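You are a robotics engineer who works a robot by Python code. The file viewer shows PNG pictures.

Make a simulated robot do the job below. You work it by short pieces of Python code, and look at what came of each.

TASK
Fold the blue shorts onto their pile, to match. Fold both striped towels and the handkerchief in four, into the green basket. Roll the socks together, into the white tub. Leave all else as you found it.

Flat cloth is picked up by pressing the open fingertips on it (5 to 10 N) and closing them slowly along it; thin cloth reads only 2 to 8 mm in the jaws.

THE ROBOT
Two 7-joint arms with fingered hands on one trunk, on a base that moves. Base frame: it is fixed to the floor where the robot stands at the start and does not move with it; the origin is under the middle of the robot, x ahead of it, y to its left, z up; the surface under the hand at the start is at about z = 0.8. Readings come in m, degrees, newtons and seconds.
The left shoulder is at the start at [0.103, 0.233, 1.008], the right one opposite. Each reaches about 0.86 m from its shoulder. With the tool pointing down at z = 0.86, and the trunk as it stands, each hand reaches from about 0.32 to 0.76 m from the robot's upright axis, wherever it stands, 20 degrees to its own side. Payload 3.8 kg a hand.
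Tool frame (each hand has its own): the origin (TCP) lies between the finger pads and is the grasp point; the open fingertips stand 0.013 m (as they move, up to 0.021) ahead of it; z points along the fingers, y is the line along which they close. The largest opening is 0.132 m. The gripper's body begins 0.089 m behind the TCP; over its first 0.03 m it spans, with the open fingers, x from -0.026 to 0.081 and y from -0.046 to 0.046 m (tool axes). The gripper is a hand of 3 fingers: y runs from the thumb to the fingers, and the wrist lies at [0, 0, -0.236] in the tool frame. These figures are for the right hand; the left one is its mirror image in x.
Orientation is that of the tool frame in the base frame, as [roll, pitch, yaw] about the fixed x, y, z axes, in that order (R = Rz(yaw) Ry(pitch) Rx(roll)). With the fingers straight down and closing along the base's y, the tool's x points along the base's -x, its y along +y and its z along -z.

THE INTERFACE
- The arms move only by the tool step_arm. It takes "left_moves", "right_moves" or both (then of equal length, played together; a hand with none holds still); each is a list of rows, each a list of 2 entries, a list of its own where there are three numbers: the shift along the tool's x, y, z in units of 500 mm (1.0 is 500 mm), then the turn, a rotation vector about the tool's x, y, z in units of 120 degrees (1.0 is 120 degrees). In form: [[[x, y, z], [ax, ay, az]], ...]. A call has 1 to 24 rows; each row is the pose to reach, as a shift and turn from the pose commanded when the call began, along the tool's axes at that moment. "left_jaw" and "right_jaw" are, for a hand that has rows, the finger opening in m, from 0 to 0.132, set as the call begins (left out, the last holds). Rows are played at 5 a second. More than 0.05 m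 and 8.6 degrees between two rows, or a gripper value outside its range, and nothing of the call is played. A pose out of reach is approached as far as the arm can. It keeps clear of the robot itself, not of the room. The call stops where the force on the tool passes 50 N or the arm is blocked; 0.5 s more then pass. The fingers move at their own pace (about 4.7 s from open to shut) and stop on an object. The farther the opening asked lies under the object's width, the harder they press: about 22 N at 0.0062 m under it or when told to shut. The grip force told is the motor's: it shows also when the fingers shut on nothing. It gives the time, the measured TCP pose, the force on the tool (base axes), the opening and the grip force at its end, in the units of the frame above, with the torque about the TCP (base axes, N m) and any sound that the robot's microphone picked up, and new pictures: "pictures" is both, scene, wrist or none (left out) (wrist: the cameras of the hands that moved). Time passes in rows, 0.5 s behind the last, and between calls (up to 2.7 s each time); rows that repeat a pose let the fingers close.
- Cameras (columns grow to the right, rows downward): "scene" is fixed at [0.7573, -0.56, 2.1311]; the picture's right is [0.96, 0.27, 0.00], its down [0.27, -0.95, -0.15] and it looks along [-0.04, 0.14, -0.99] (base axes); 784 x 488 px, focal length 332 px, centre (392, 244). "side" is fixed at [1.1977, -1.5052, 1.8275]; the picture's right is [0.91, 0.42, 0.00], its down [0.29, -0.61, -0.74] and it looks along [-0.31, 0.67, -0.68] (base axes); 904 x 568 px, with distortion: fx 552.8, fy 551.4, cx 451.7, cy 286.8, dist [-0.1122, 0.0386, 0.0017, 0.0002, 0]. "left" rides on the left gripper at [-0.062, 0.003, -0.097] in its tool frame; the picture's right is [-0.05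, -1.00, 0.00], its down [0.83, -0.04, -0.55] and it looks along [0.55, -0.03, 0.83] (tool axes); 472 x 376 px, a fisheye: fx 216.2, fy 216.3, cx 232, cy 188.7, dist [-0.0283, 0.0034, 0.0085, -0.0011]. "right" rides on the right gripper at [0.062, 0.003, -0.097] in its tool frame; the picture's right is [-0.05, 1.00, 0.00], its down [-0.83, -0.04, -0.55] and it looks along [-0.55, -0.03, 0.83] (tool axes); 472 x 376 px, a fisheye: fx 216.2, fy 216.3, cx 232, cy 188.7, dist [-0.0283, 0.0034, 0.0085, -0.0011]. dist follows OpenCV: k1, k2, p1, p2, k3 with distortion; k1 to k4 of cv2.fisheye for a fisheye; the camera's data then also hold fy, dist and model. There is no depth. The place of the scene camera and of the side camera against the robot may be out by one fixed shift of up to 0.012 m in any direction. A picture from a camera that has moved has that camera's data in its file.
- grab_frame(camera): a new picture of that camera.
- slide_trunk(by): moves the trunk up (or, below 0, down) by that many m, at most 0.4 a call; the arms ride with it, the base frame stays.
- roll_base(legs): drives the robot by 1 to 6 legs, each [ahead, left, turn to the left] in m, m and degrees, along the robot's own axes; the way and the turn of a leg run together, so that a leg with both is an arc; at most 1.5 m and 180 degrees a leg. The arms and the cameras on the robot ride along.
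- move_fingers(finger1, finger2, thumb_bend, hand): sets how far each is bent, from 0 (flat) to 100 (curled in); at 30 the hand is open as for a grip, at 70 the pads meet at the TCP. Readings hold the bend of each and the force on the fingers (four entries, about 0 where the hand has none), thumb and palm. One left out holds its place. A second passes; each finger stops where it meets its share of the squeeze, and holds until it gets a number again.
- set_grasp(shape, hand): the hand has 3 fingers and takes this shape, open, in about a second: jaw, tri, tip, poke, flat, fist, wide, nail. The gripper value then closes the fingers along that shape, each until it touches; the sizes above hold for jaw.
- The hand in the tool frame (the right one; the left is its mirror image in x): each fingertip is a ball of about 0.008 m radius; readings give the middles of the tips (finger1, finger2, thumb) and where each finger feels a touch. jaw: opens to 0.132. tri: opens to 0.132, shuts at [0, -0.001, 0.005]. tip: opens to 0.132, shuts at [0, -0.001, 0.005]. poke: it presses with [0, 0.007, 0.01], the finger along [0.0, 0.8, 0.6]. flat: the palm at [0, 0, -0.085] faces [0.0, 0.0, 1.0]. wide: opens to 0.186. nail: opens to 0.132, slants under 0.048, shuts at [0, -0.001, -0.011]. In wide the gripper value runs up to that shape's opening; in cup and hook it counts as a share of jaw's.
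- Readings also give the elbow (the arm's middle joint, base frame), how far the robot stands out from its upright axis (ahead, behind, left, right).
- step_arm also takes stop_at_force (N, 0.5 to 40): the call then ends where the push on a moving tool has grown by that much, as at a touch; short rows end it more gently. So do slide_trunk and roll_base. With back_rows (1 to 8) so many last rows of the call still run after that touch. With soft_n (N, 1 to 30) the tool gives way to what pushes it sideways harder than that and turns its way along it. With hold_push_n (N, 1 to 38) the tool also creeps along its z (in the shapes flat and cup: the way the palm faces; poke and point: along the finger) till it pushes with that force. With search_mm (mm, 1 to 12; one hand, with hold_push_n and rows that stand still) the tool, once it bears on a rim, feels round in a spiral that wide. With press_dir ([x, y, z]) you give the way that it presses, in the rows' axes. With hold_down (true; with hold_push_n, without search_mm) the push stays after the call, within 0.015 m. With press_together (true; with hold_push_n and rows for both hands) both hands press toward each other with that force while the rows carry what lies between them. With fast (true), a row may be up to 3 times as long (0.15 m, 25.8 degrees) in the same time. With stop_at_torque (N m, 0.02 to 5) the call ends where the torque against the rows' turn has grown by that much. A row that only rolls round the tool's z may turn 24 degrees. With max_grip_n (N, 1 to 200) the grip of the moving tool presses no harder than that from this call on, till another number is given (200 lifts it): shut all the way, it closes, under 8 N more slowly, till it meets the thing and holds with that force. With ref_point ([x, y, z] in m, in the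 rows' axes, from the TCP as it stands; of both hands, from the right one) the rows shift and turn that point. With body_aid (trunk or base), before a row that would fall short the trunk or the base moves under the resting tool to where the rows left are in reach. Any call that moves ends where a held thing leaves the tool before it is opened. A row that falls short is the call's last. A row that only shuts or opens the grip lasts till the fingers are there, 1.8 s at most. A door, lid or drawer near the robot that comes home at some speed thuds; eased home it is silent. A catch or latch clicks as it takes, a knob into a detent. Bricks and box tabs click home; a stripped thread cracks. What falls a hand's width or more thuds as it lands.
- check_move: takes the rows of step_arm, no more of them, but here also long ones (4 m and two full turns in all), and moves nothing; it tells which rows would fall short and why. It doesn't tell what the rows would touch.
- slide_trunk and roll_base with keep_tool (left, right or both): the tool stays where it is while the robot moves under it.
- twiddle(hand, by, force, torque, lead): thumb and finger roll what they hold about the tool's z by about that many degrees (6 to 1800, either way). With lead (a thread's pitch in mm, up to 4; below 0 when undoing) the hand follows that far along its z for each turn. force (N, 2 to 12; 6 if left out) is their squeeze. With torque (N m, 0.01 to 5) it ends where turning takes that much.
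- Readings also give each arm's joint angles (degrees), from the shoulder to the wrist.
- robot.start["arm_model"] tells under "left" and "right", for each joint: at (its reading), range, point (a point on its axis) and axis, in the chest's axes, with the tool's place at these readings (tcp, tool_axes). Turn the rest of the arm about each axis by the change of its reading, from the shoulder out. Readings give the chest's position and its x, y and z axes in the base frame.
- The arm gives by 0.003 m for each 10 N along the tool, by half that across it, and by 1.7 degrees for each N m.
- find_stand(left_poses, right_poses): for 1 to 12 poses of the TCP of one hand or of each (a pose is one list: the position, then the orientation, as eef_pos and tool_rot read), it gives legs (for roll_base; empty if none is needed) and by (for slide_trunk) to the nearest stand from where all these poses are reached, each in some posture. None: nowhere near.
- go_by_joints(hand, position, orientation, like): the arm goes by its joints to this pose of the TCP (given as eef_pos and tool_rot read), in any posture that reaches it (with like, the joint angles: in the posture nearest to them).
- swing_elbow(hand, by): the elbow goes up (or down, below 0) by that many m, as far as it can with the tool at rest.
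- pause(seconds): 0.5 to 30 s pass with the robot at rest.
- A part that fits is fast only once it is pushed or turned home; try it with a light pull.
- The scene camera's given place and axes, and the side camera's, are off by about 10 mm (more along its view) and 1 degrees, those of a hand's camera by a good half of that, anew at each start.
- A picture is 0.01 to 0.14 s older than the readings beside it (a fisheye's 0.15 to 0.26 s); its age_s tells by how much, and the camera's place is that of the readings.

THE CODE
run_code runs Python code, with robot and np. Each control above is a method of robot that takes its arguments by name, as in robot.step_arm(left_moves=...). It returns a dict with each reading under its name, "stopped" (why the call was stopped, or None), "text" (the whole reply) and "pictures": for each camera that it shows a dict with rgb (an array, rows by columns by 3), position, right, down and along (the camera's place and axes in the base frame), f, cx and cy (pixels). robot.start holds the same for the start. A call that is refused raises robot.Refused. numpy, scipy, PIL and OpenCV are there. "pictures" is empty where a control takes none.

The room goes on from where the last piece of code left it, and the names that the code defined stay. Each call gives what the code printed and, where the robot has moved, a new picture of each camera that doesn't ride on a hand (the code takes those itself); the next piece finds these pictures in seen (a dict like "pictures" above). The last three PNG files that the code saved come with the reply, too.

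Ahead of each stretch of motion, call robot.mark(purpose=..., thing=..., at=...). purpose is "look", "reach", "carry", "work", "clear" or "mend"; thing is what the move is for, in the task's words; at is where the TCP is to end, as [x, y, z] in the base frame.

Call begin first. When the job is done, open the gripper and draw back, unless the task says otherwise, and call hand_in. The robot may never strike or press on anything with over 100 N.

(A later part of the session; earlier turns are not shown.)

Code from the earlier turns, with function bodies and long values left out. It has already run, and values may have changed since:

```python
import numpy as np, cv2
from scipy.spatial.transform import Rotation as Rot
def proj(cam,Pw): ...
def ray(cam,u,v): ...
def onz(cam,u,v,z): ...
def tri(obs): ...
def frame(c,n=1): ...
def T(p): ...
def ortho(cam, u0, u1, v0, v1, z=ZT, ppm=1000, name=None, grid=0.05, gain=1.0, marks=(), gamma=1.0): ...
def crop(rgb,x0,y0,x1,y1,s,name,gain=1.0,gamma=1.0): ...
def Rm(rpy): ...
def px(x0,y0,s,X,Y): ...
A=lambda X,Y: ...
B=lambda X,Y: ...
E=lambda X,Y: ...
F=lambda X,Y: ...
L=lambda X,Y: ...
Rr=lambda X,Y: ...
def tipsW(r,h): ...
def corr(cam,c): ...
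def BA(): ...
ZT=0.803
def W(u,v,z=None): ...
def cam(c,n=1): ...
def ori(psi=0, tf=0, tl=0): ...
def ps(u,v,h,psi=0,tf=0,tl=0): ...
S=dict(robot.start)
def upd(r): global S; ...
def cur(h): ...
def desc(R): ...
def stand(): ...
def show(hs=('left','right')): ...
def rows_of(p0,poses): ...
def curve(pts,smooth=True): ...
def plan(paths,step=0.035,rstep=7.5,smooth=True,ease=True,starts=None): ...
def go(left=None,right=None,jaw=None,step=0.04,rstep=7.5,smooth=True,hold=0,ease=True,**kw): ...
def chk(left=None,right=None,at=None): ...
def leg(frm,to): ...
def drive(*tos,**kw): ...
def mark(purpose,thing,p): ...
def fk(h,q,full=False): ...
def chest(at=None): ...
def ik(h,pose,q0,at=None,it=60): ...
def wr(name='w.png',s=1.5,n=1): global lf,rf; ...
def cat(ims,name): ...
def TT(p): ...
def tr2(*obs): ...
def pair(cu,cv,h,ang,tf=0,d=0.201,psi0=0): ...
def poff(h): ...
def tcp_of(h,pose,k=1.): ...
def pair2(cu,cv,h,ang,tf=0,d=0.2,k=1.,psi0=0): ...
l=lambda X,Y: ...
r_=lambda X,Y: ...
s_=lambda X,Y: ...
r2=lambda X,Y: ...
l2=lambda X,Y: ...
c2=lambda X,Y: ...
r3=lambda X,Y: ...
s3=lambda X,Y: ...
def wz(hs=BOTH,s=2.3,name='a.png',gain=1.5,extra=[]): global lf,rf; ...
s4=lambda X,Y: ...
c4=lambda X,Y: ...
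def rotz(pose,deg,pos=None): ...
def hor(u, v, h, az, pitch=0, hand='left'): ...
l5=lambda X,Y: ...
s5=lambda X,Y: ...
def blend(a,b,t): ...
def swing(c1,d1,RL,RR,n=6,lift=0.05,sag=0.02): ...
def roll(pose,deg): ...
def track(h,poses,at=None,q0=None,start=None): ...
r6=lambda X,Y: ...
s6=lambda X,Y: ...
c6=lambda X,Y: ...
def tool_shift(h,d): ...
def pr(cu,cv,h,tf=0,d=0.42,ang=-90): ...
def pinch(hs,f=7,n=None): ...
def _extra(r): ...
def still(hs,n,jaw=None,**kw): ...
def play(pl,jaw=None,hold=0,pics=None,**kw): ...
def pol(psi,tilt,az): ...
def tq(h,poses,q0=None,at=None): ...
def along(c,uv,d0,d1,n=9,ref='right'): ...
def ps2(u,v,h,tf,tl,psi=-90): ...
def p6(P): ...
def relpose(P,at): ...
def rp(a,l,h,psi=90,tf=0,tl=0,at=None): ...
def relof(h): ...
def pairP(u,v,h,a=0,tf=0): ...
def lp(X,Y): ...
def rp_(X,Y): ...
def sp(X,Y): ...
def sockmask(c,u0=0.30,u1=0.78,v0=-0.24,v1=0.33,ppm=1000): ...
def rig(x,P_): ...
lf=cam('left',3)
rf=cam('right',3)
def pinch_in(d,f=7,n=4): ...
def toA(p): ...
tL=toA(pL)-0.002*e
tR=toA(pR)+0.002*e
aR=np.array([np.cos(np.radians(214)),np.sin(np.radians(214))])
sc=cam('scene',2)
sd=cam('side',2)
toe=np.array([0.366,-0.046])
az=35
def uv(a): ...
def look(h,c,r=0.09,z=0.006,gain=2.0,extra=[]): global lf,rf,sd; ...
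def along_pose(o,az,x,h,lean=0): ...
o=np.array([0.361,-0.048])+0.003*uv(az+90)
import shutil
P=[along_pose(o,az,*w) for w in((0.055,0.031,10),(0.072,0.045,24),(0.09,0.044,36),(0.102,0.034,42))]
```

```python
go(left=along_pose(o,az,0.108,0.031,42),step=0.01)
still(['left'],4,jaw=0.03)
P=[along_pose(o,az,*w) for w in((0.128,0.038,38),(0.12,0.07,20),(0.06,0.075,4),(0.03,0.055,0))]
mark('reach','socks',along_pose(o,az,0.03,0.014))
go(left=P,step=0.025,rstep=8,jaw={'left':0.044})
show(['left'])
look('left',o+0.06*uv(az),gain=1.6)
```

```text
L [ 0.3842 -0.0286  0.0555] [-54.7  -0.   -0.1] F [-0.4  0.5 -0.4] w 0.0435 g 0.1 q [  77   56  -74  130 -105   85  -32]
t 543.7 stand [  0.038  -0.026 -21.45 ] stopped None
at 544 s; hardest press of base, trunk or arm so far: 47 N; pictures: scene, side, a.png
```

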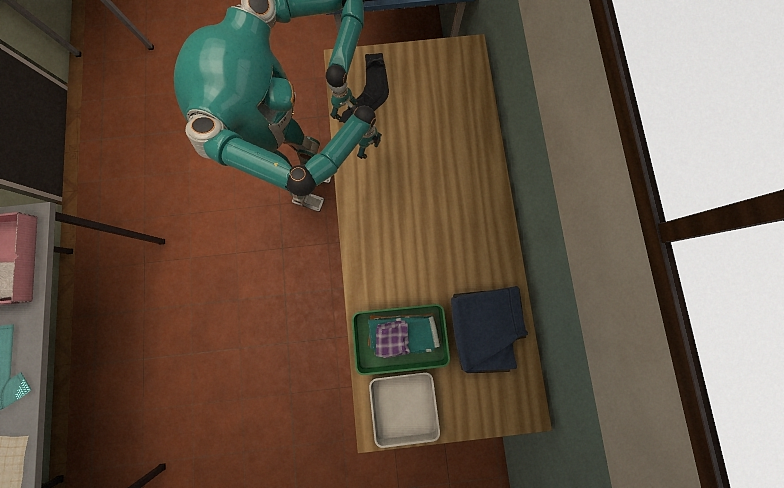

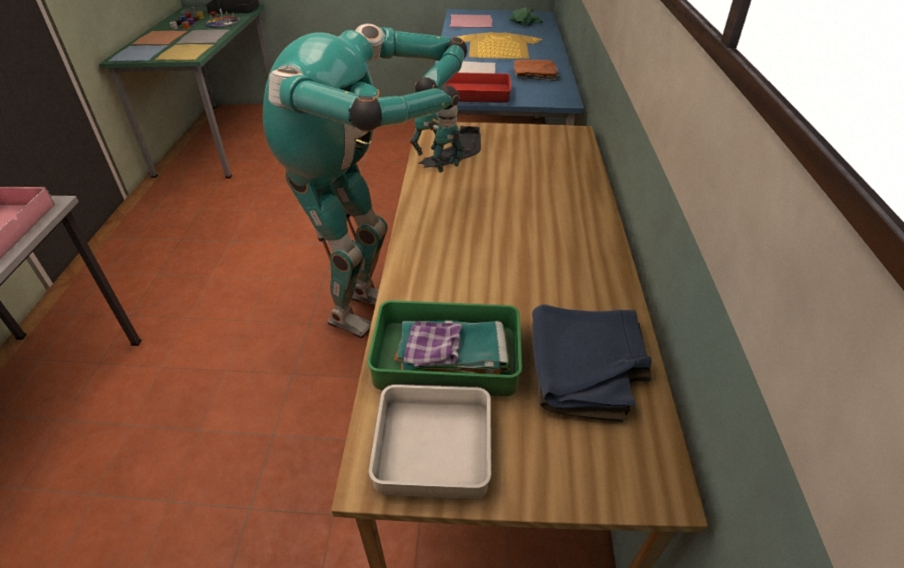

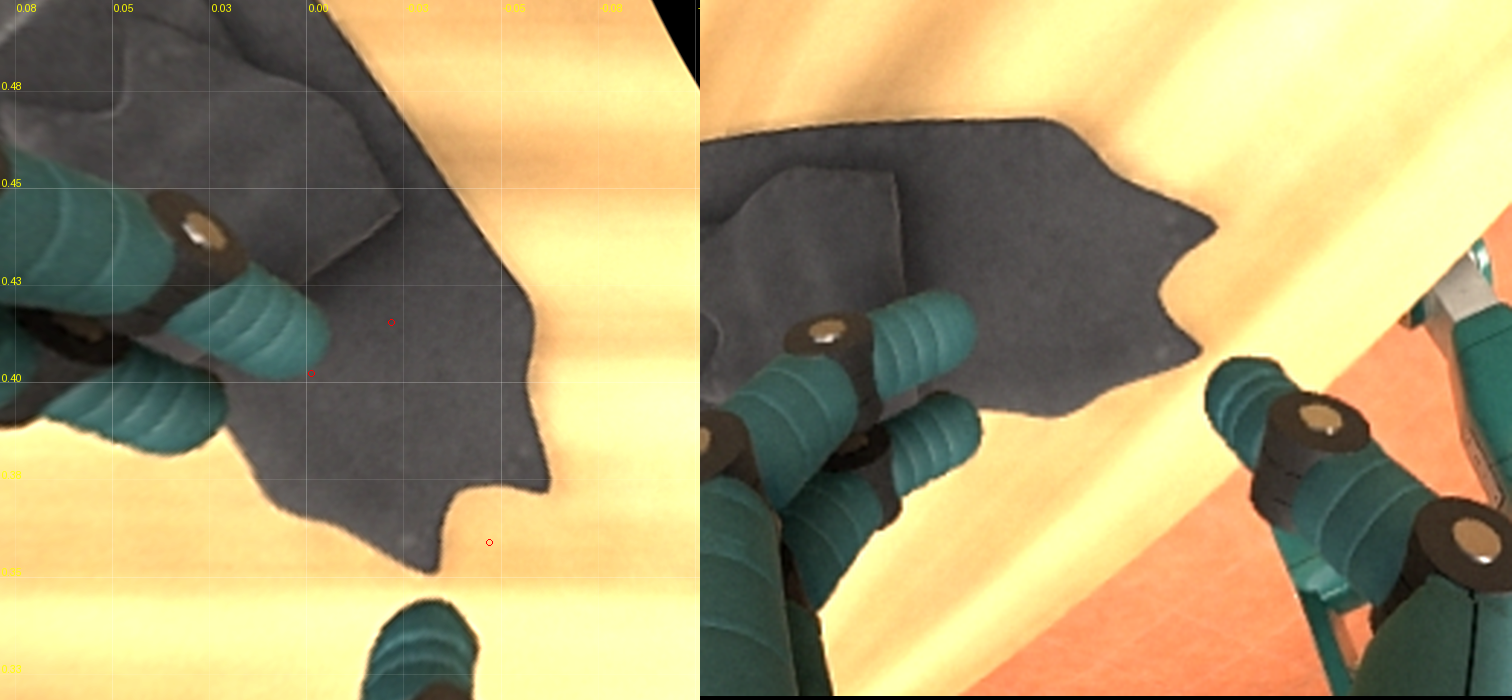

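```python
o=np.array([0.372,-0.038]);az=36
go(left=along_pose(o,az,0.028,0.021,-2.5),jaw={'left':0.028},step=0.016)
pinch(['left'],f=7)
look('left',o+0.06*uv(az),gain=1.6); shutil.copy('a.png','w.png')
P=[along_pose(o,az,*w) for w in((0.038,0.032,8),(0.056,0.046,22))]
mark('work','socks',along_pose(o,az,0.085,0.04))
go(left=P,step=0.012,rstep=7)
show(['left']);print(S['left_fingertips'])
look('left',o+0.06*uv(az),gain=1.6)
```

```text
L [ 0.3939 -0.0216  0.0123] [-54.2   1.7   1.2] F [-1.8  1.   7.9] w 0.0289 g 0.1 q [  73   54  -78  126 -112   83  -33]
t 546.2 stand [  0.038  -0.026 -21.55 ] stopped None
L [ 0.395  -0.0217  0.0126] [-54.2   2.1   1.5] F [-0.1  1.2  7.3] w 0.0 g 22.1 q [  73   54  -78  126 -112   84  -33]
t 549.4 stand [  0.038  -0.026 -21.55 ] stopped None
[[-0.0106, 0.0041, 0.0046], [0.0119, 0.0043, 0.0059], [-0.0002, -0.0069, 0.0039]]
L [ 0.4169 -0.0044  0.0436] [-53.9 -17.8 -13. ] F [-0.3  0.1 -0.3] w 0.0 g 22.1 q [ 66  68 -67 117 -84  69 -64]
t 552.1 stand [  0.038  -0.026 -21.55 ] stopped None
[[-0.0106, 0.0041, 0.0046], [0.0119, 0.0043, 0.0059], [-0.0005, -0.0063, 0.0039]]
at 552 s; hardest press of base, trunk or arm so far: 47 N; pictures: scene, side, w.png, a.png
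```

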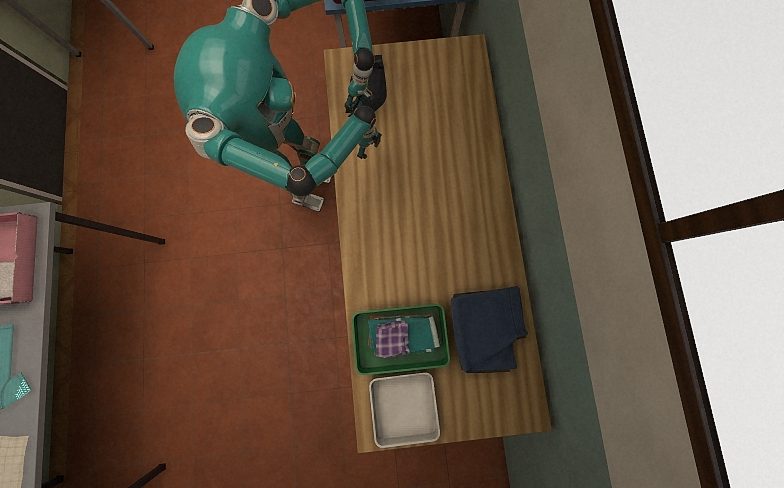

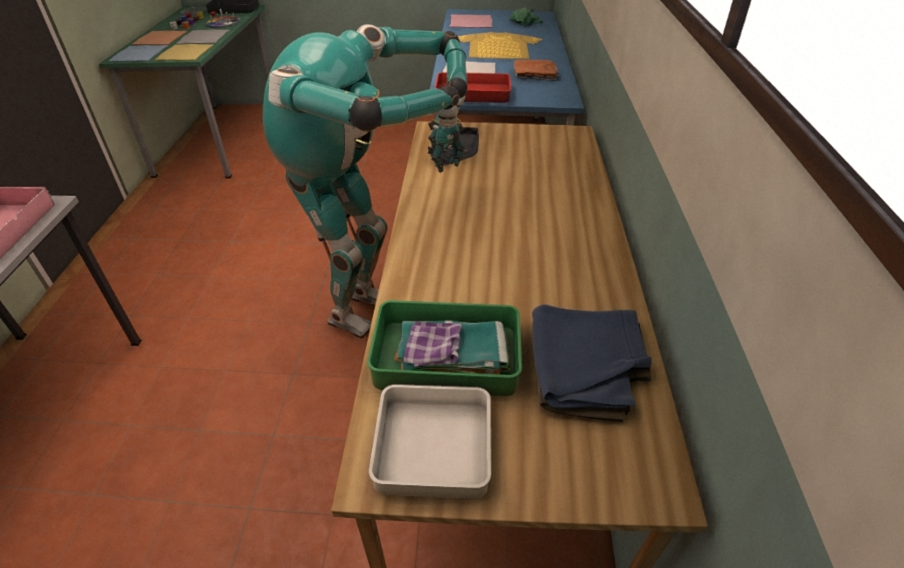

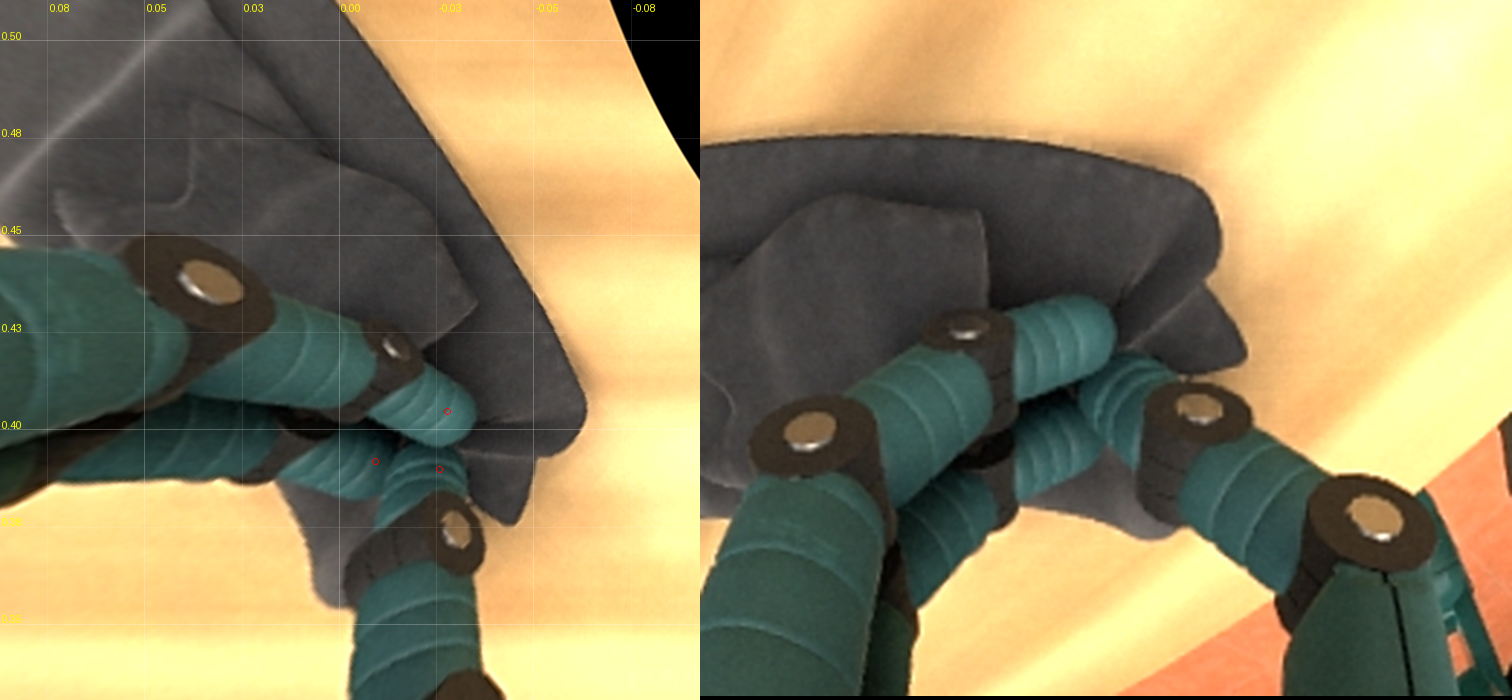

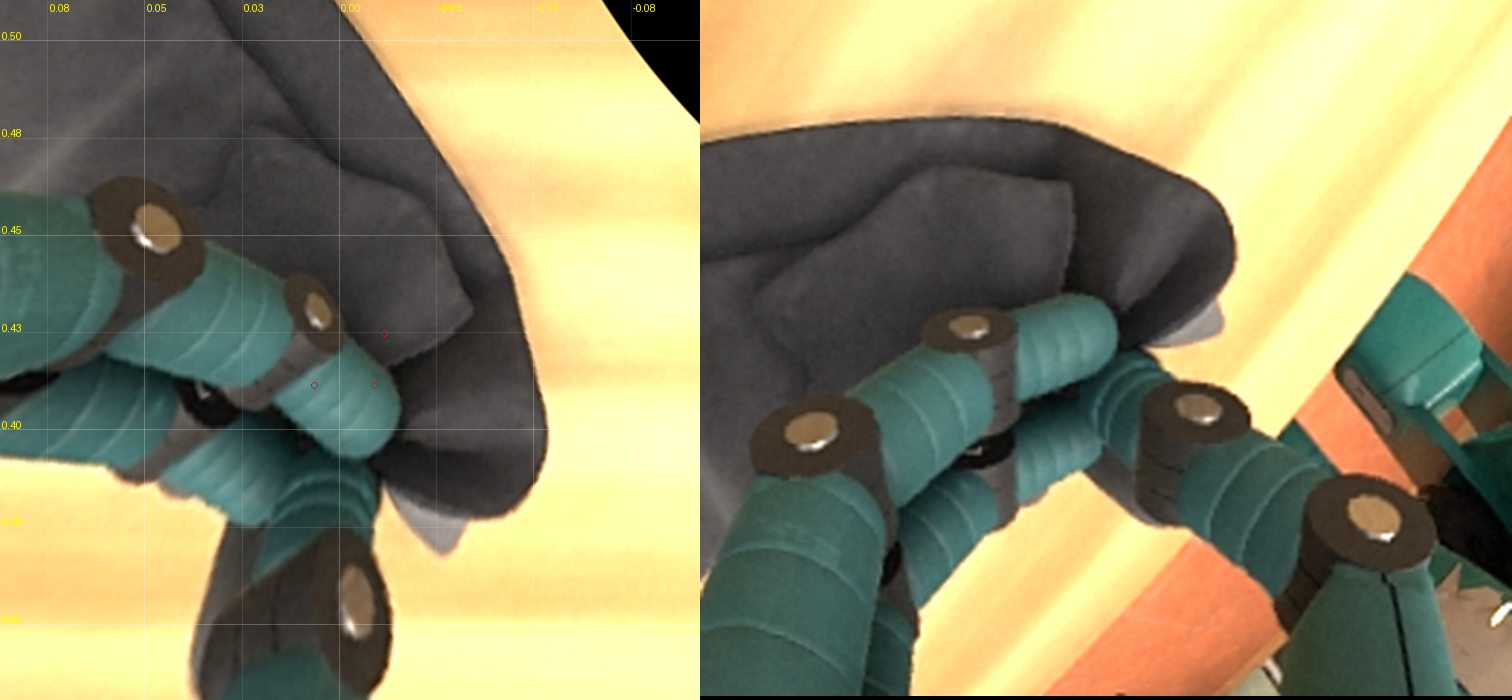

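```python
P=[along_pose(o,az,*w) for w in((0.073,0.046,35),(0.087,0.036,42))]
go(left=P,step=0.012,rstep=7)
still(['left'],4,jaw=0.03)
P=[along_pose(o,az,*w) for w in((0.108,0.042,38),(0.10,0.075,18),(0.06,0.075,-5),(0.045,0.06,-12))]
mark('reach','socks',along_pose(o,az,0.05,0.018))
go(left=P,step=0.025,rstep=8,jaw={'left':0.044})
show(['left'])
look('left',o+0.07*uv(az),gain=1.6)
```

```text
L [ 0.4084 -0.0118  0.0597] [-54.2   9.5   7. ] F [-0.5  0.3 -0.5] w 0.0439 g 0.0 q [  80   53  -78  130 -110   94  -27]
t 557.5 stand [  0.038  -0.026 -21.45 ] stopped None
at 557 s; hardest press of base, trunk or arm so far: 47 N; pictures: scene, side, a.png
```

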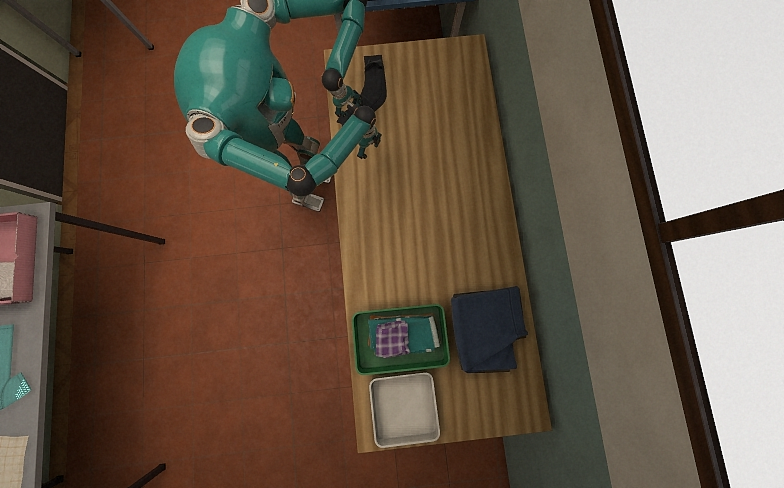

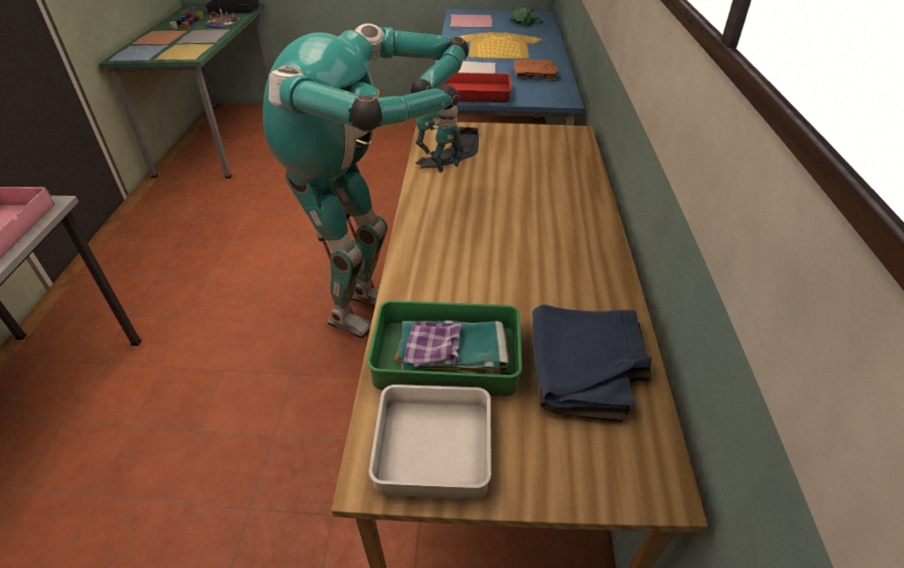

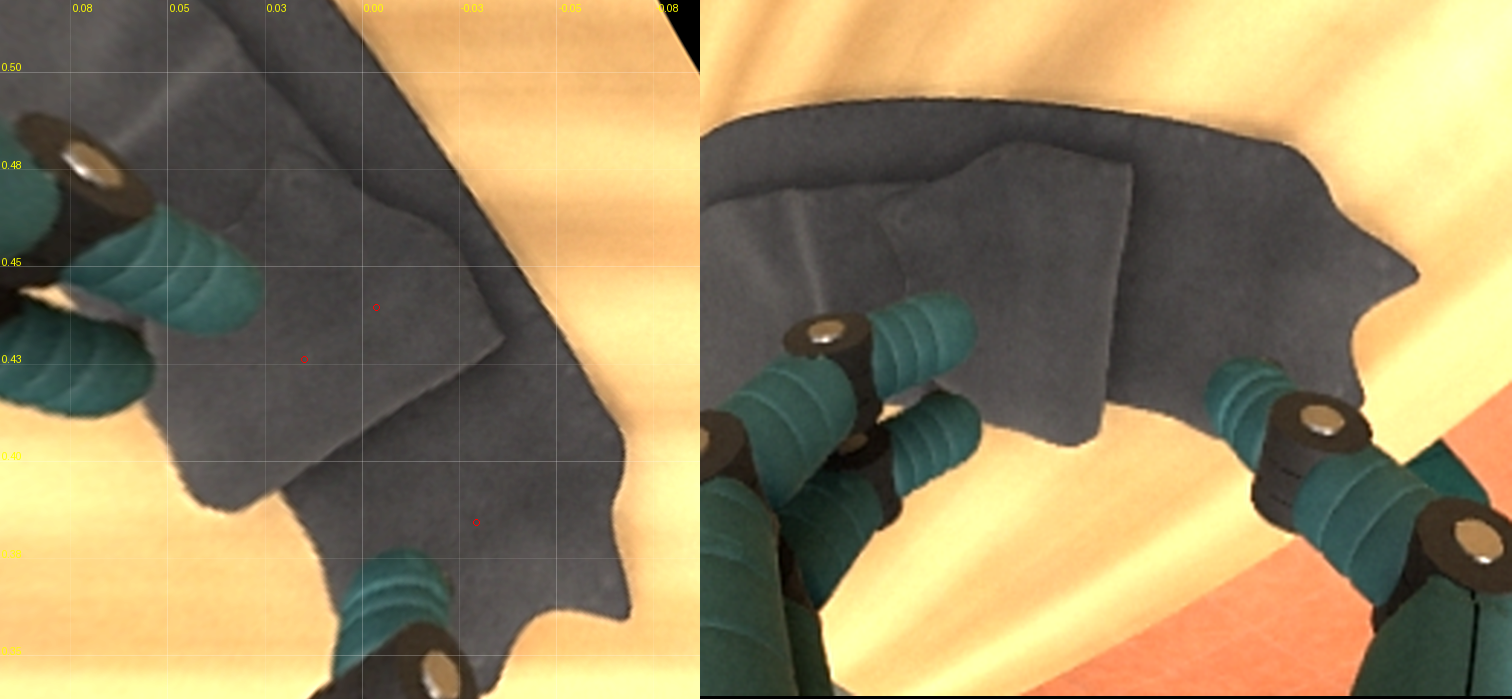

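```python
o=np.array([0.413,-0.007]);az=35
go(left=along_pose(o,az,0.001,0.024,-4),jaw={'left':0.042},step=0.016)
def pinch_lean(h,dlean,f=7,shift=0.0,n=7,jaw=0.0,**kw):
    for k in range(3):
        still([h],5 if k==0 else 3,hold_push_n=f)
        if S[h+'_force'][2]>0.55*f: break
    show([h]); print('torque',S[h+'_torque'])
    if S[h+'_force'][2]<=0.55*f: print('NO PRESS'); return False
    w=S[h+'_gripper_width'];N=max(n,int(np.ceil((w-jaw)/0.028*5)))+3
    # lean about tool x: negative lean = tool points to the fingers' side
    p,R=cur(h); y=R[:,1].copy(); y[2]=0; y/=np.linalg.norm(y); dv=R.T@y*shift
    rows=[[list(map(float,dv*min(1,(i+1)/n)/0.5)),[float(dlean*min(1,(i+1)/n)/120),0,0]] for i in range(N)]
    upd(robot.step_arm(**{h+'_moves':rows,h+'_jaw':jaw},hold_push_n=f,**kw)); show([h]); print(S[h+'_fingertips'])
    return True
# check the sense of the lean
P0=along_pose(o,az,0,0.02,-4);P1=along_pose(o,az,0,0.02,-10);print(np.degrees(Rot.from_matrix(P0[1].T@P1[1]).as_rotvec()))
pinch_lean('left',-6)
look('left',o+0.02*uv(az),gain=1.6)
```

```text
[-6.00000000e+00  1.43230670e-15 -7.52451127e-16]
L [ 0.4142 -0.0059  0.0145] [-54.9   3.5   2.5] F [-0.8  1.1  6.8] w 0.0425 g 0.1 q [  73   56  -79  126 -112   83  -36]
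t 560.0 stand [  0.038  -0.026 -21.45 ] stopped None
torque [0.01, -0.09, 0.01]
L [ 0.4151 -0.0065  0.0148] [-54.7   8.3   5.6] F [0.4 1.1 5.2] w 0.0 g 22.0 q [  75   53  -81  127 -116   88  -31]
t 562.7 stand [  0.038  -0.026 -21.55 ] stopped None
[[-0.012, 0.0098, 0.0058], [0.0123, 0.0099, 0.0049], [0.0004, -0.0074, 0.0041]]
at 563 s; hardest press of base, trunk or arm so far: 47 N; pictures: scene, side, a.png
```

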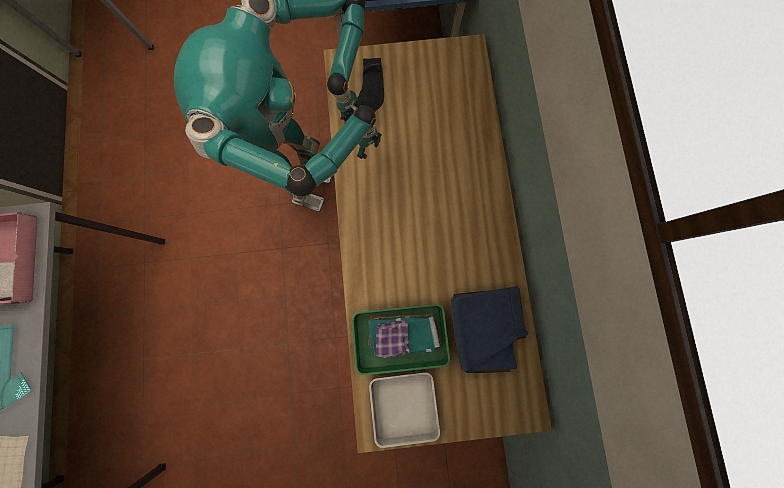

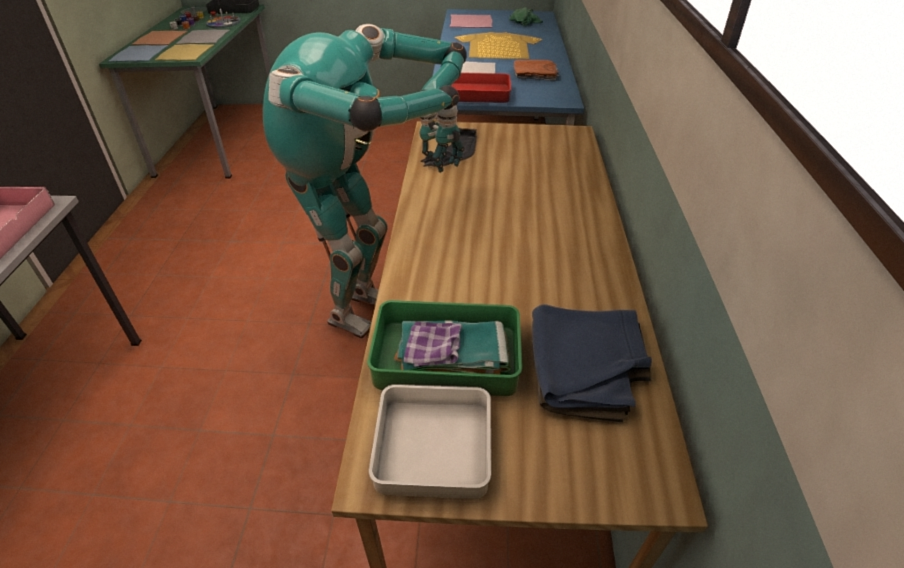

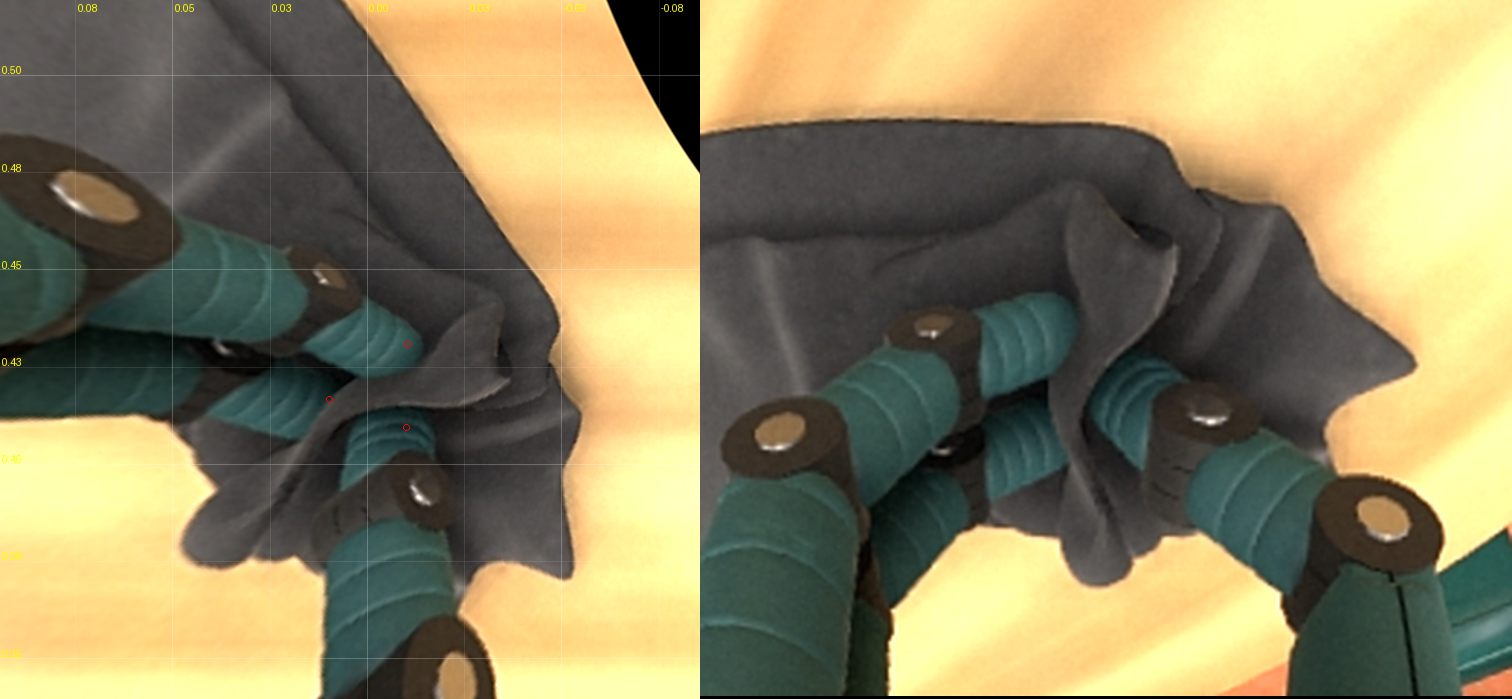

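```python
P=[along_pose(o,az,*w) for w in((0.014,0.034,-2),(0.036,0.054,14),(0.064,0.056,31),(0.092,0.037,44))]
mark('work','socks',P[-1])
go(left=P,step=0.014,rstep=7)
show(['left']);print(S['left_fingertips'])
look('left',o+0.06*uv(az),gain=1.6)
```

```text
L [0.4887 0.0463 0.0343] [-55.  -35.9 -25.2] F [-0.  -0.1  0. ] w 0.0 g 21.6 q [  58   67  -62   85  -56   79 -104]
t 565.1 stand [  0.038  -0.026 -21.55 ] stopped None
[[-0.0116, 0.0085, 0.0054], [0.0122, 0.0088, 0.005], [0.0004, -0.0074, 0.0041]]
at 565 s; hardest press of base, trunk or arm so far: 47 N; pictures: scene, side, a.png
```

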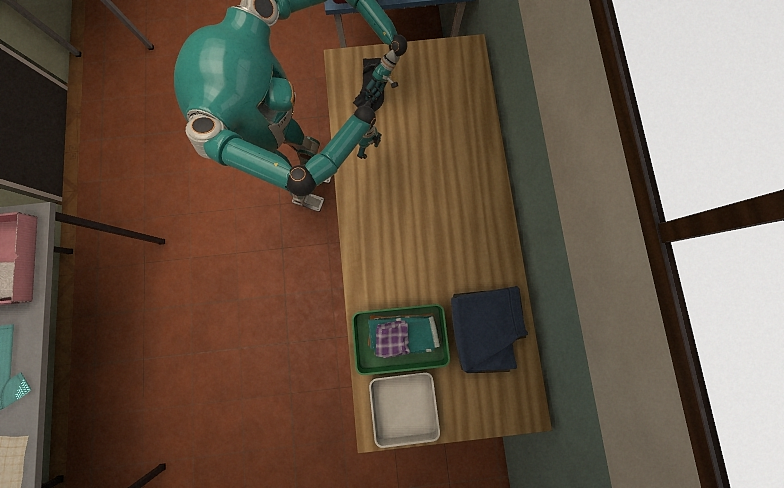

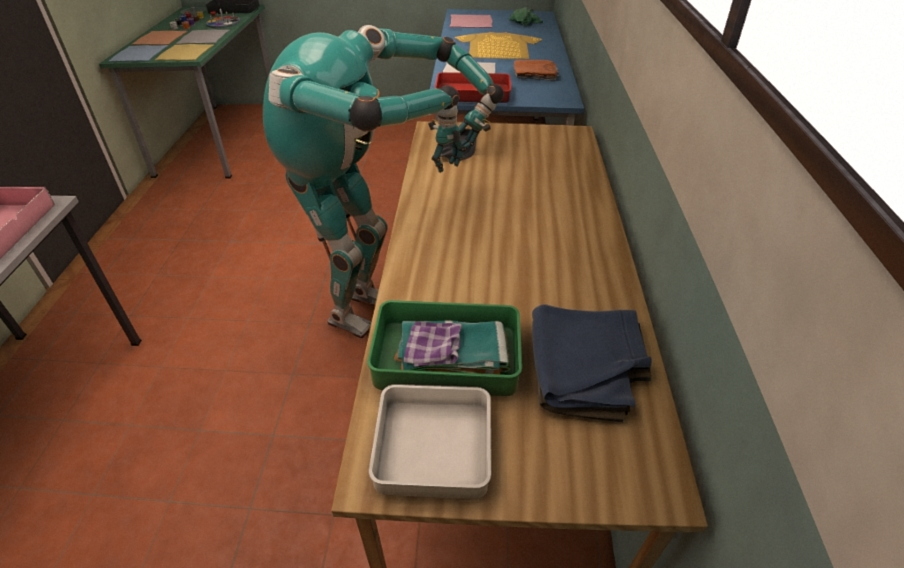

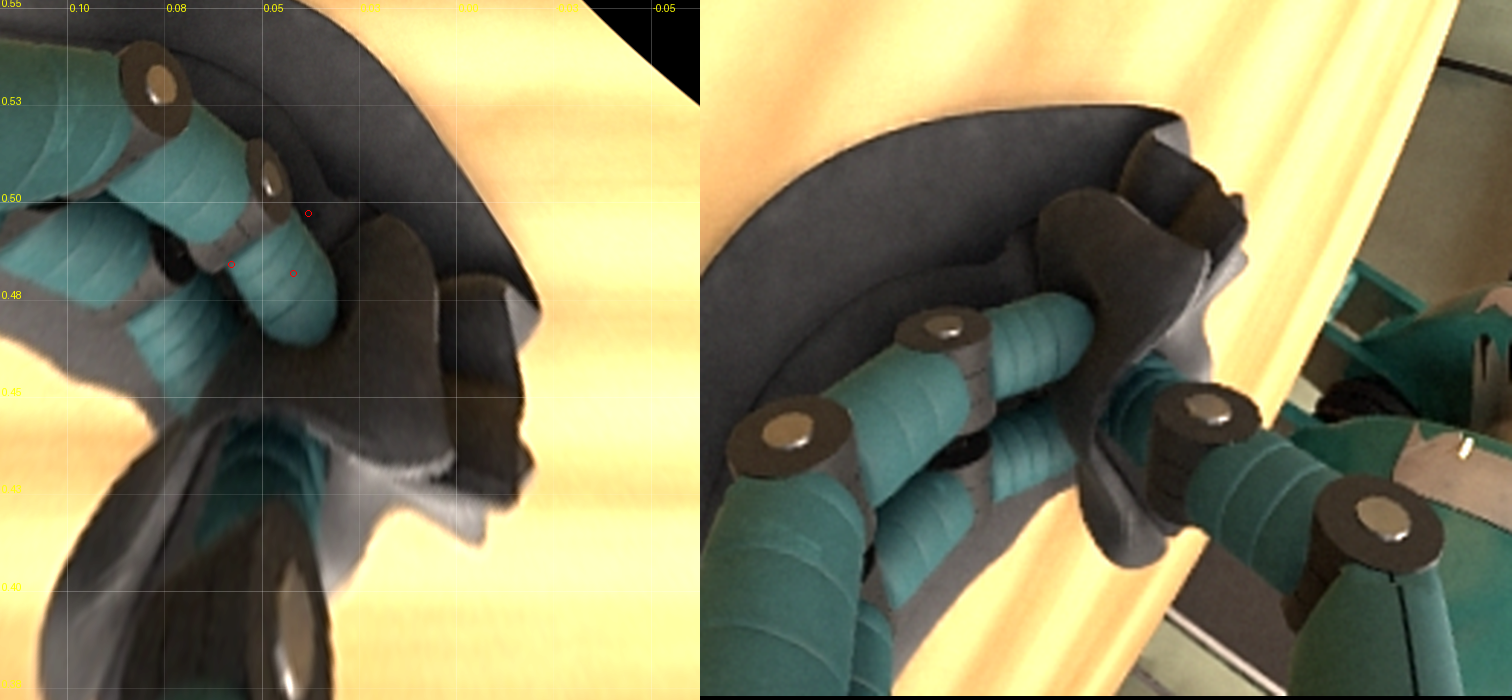

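```python
go(left=along_pose(o,az,0.097,0.034,45),step=0.01)
still(['left'],4,jaw=0.026)
P=[along_pose(o,az,*w) for w in((0.122,0.038,40),(0.125,0.075,22),(0.085,0.085,2))]+[ps(0.462,0.03,0.075,-48,4,3)]
mark('reach','socks',ps(0.46,0.03,0.018))
go(left=P,step=0.025,rstep=8,jaw={'left':0.04})
show(['left'])
look('left',o+0.08*uv(az),gain=1.6,r=0.1)
```

```text
L [0.4626 0.0296 0.0744] [-48.1   3.9   3. ] F [-0.6  0.  -0.2] w 0.0411 g 0.1 q [  77   67  -73  126 -102   84  -40]
t 570.1 stand [  0.038  -0.026 -21.55 ] stopped None
at 570 s; hardest press of base, trunk or arm so far: 47 N; pictures: scene, side, a.png
```

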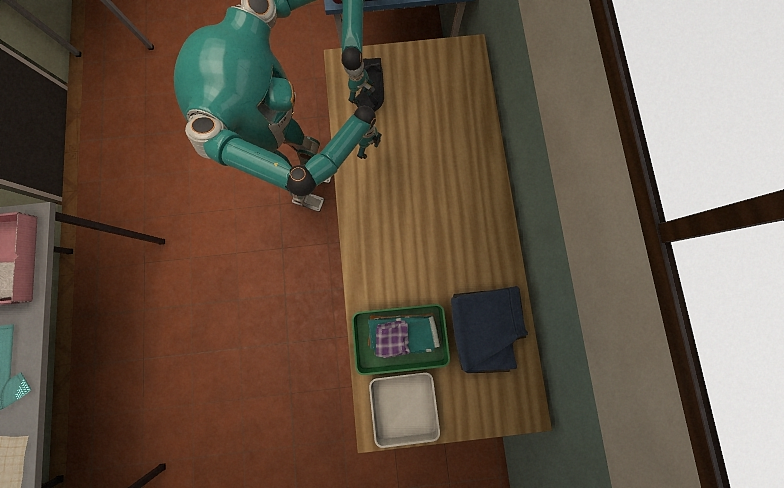

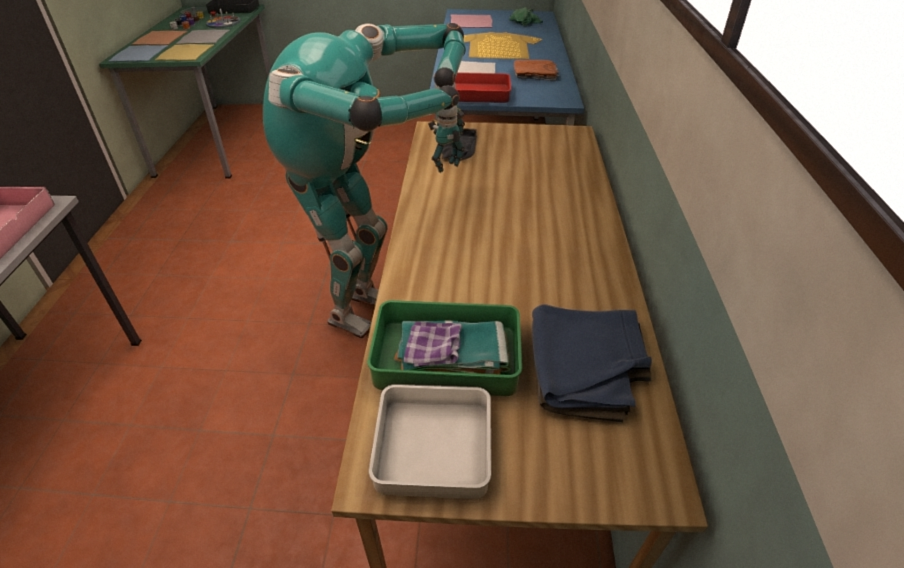

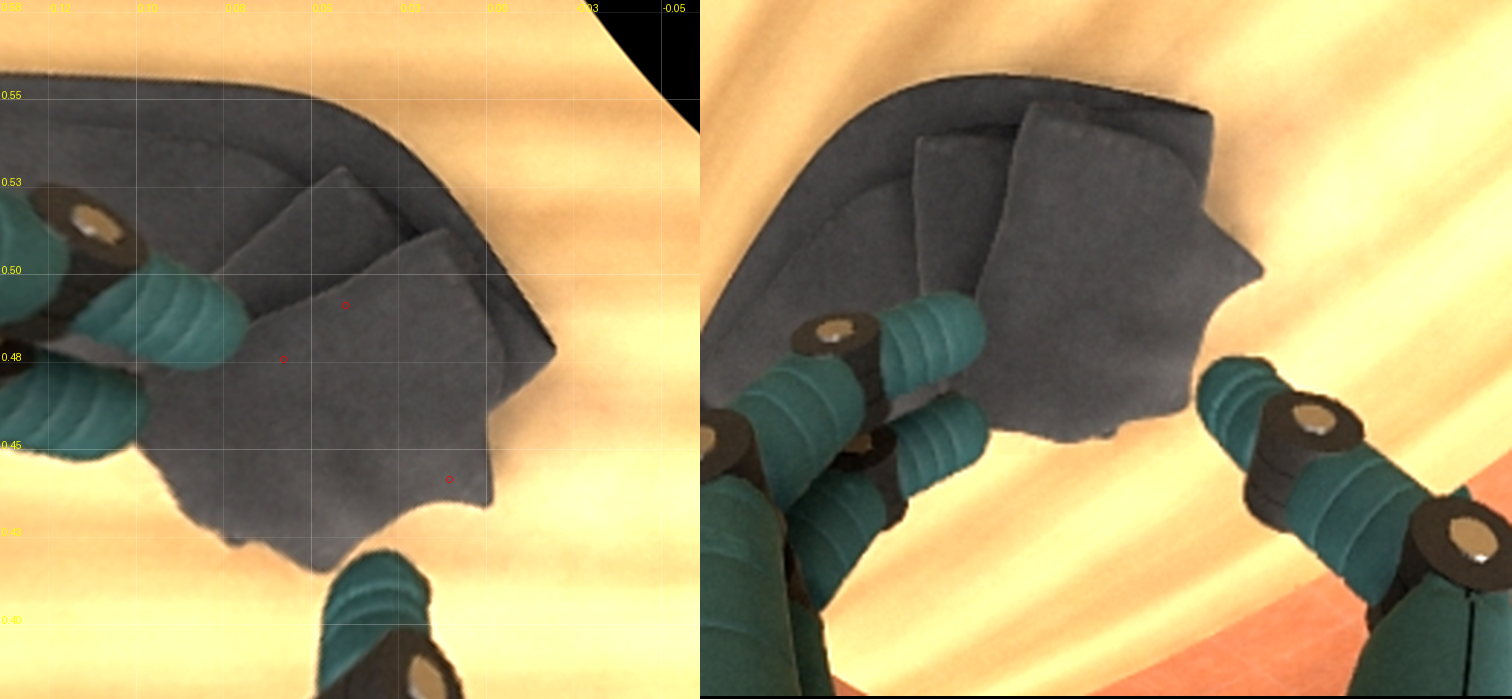

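```python
o=np.array([0.453,0.022]);az=33
go(left=[along_pose(o,az,-0.002,0.05,-7),along_pose(o,az,0.001,0.028,-9)],jaw={'left':0.036},step=0.016)
pinch_lean('left',-9,n=6)
look('left',o+0.02*uv(az),gain=1.6)
```

```text
L [0.4549 0.0237 0.0173] [-57.1   7.8   4.8] F [-2.5 -0.2  6.4] w 0.036 g 0.1 q [  73   61  -79  124 -114   84  -44]
t 573.6 stand [  0.038  -0.026 -21.55 ] stopped None
torque [0.16, -0.2, 0.02]
L [0.4571 0.0241 0.0162] [-57.   15.7   9.8] F [0.4 1.6 7.3] w 0.0044 g 21.9 q [  75   56  -83  126 -122   92  -36]
t 576.1 stand [  0.038  -0.026 -21.55 ] stopped None
[[-0.0117, 0.0161, 0.0044], [0.0116, 0.0157, 0.0047], [0.0, -0.0014, 0.0033]]
at 576 s; hardest press of base, trunk or arm so far: 47 N; pictures: scene, side, a.png
```

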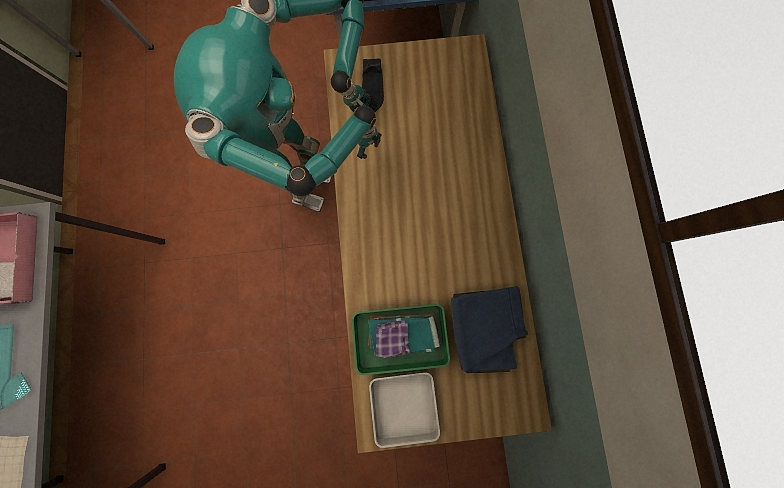

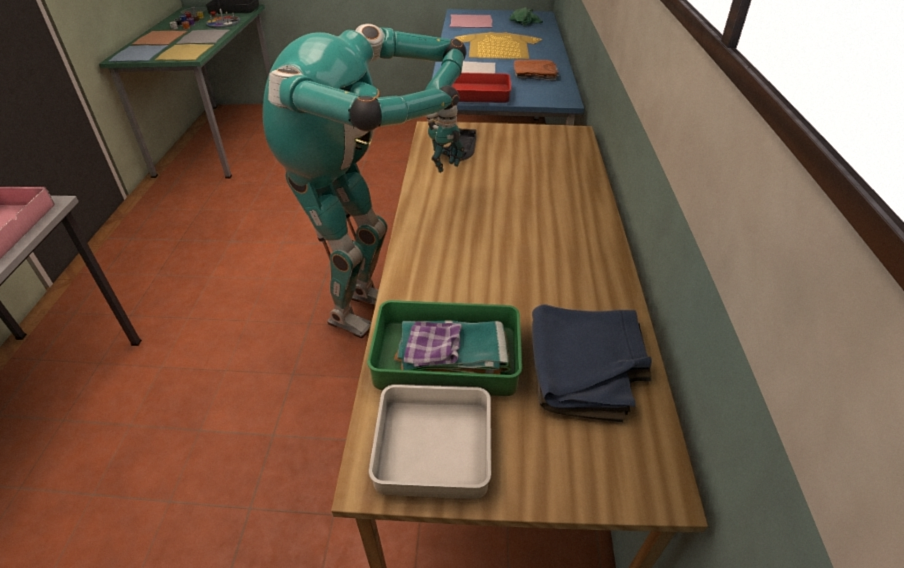

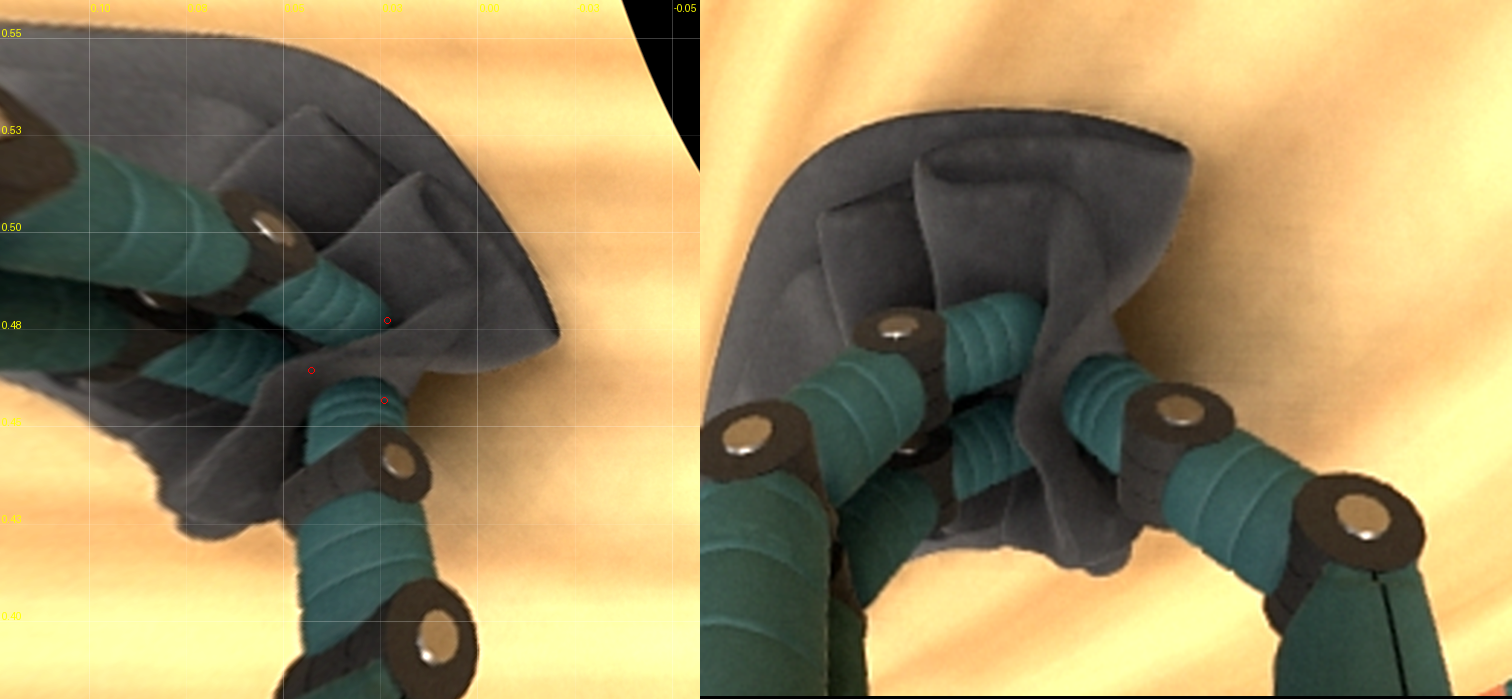

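```python
def fp(p,h,az,lean): return ps(p[0],p[1],h,*pol(az-90,lean,az+180))
p0=np.array([0.457,0.024]);p1=np.array([0.518,0.108])
P=[fp(p0+(p1-p0)*t,h,a,l) for t,h,a,l in((0.13,0.038,36,-8),(0.38,0.062,46,10),(0.7,0.064,60,30),(1,0.045,70,45))]
track('left',P[-1:])
mark('work','socks',P[-1])
go(left=P,step=0.014,rstep=7)
show(['left']);print(S['left_fingertips'])
look('left',(0.50,0.08),gain=1.6)
```

```text
l [0.518 0.108 0.045] [-20.  -15.4 -42.3] [ 46  86 -61  97 -41  54 -95] el [0.37 0.43 0.35] OK
L [0.5174 0.1087 0.0417] [-19.9 -15.9 -42.5] F [-0.4 -0.1  0.5] w 0.0034 g 22.7 q [ 43  85 -56  96 -43  55 -94]
t 579.3 stand [  0.038  -0.026 -21.55 ] stopped None
[[-0.0114, 0.0143, 0.0058], [0.0122, 0.0136, 0.0054], [-0.0001, -0.0031, 0.0033]]
at 580 s; hardest press of base, trunk or arm so far: 47 N; pictures: scene, side, a.png
```

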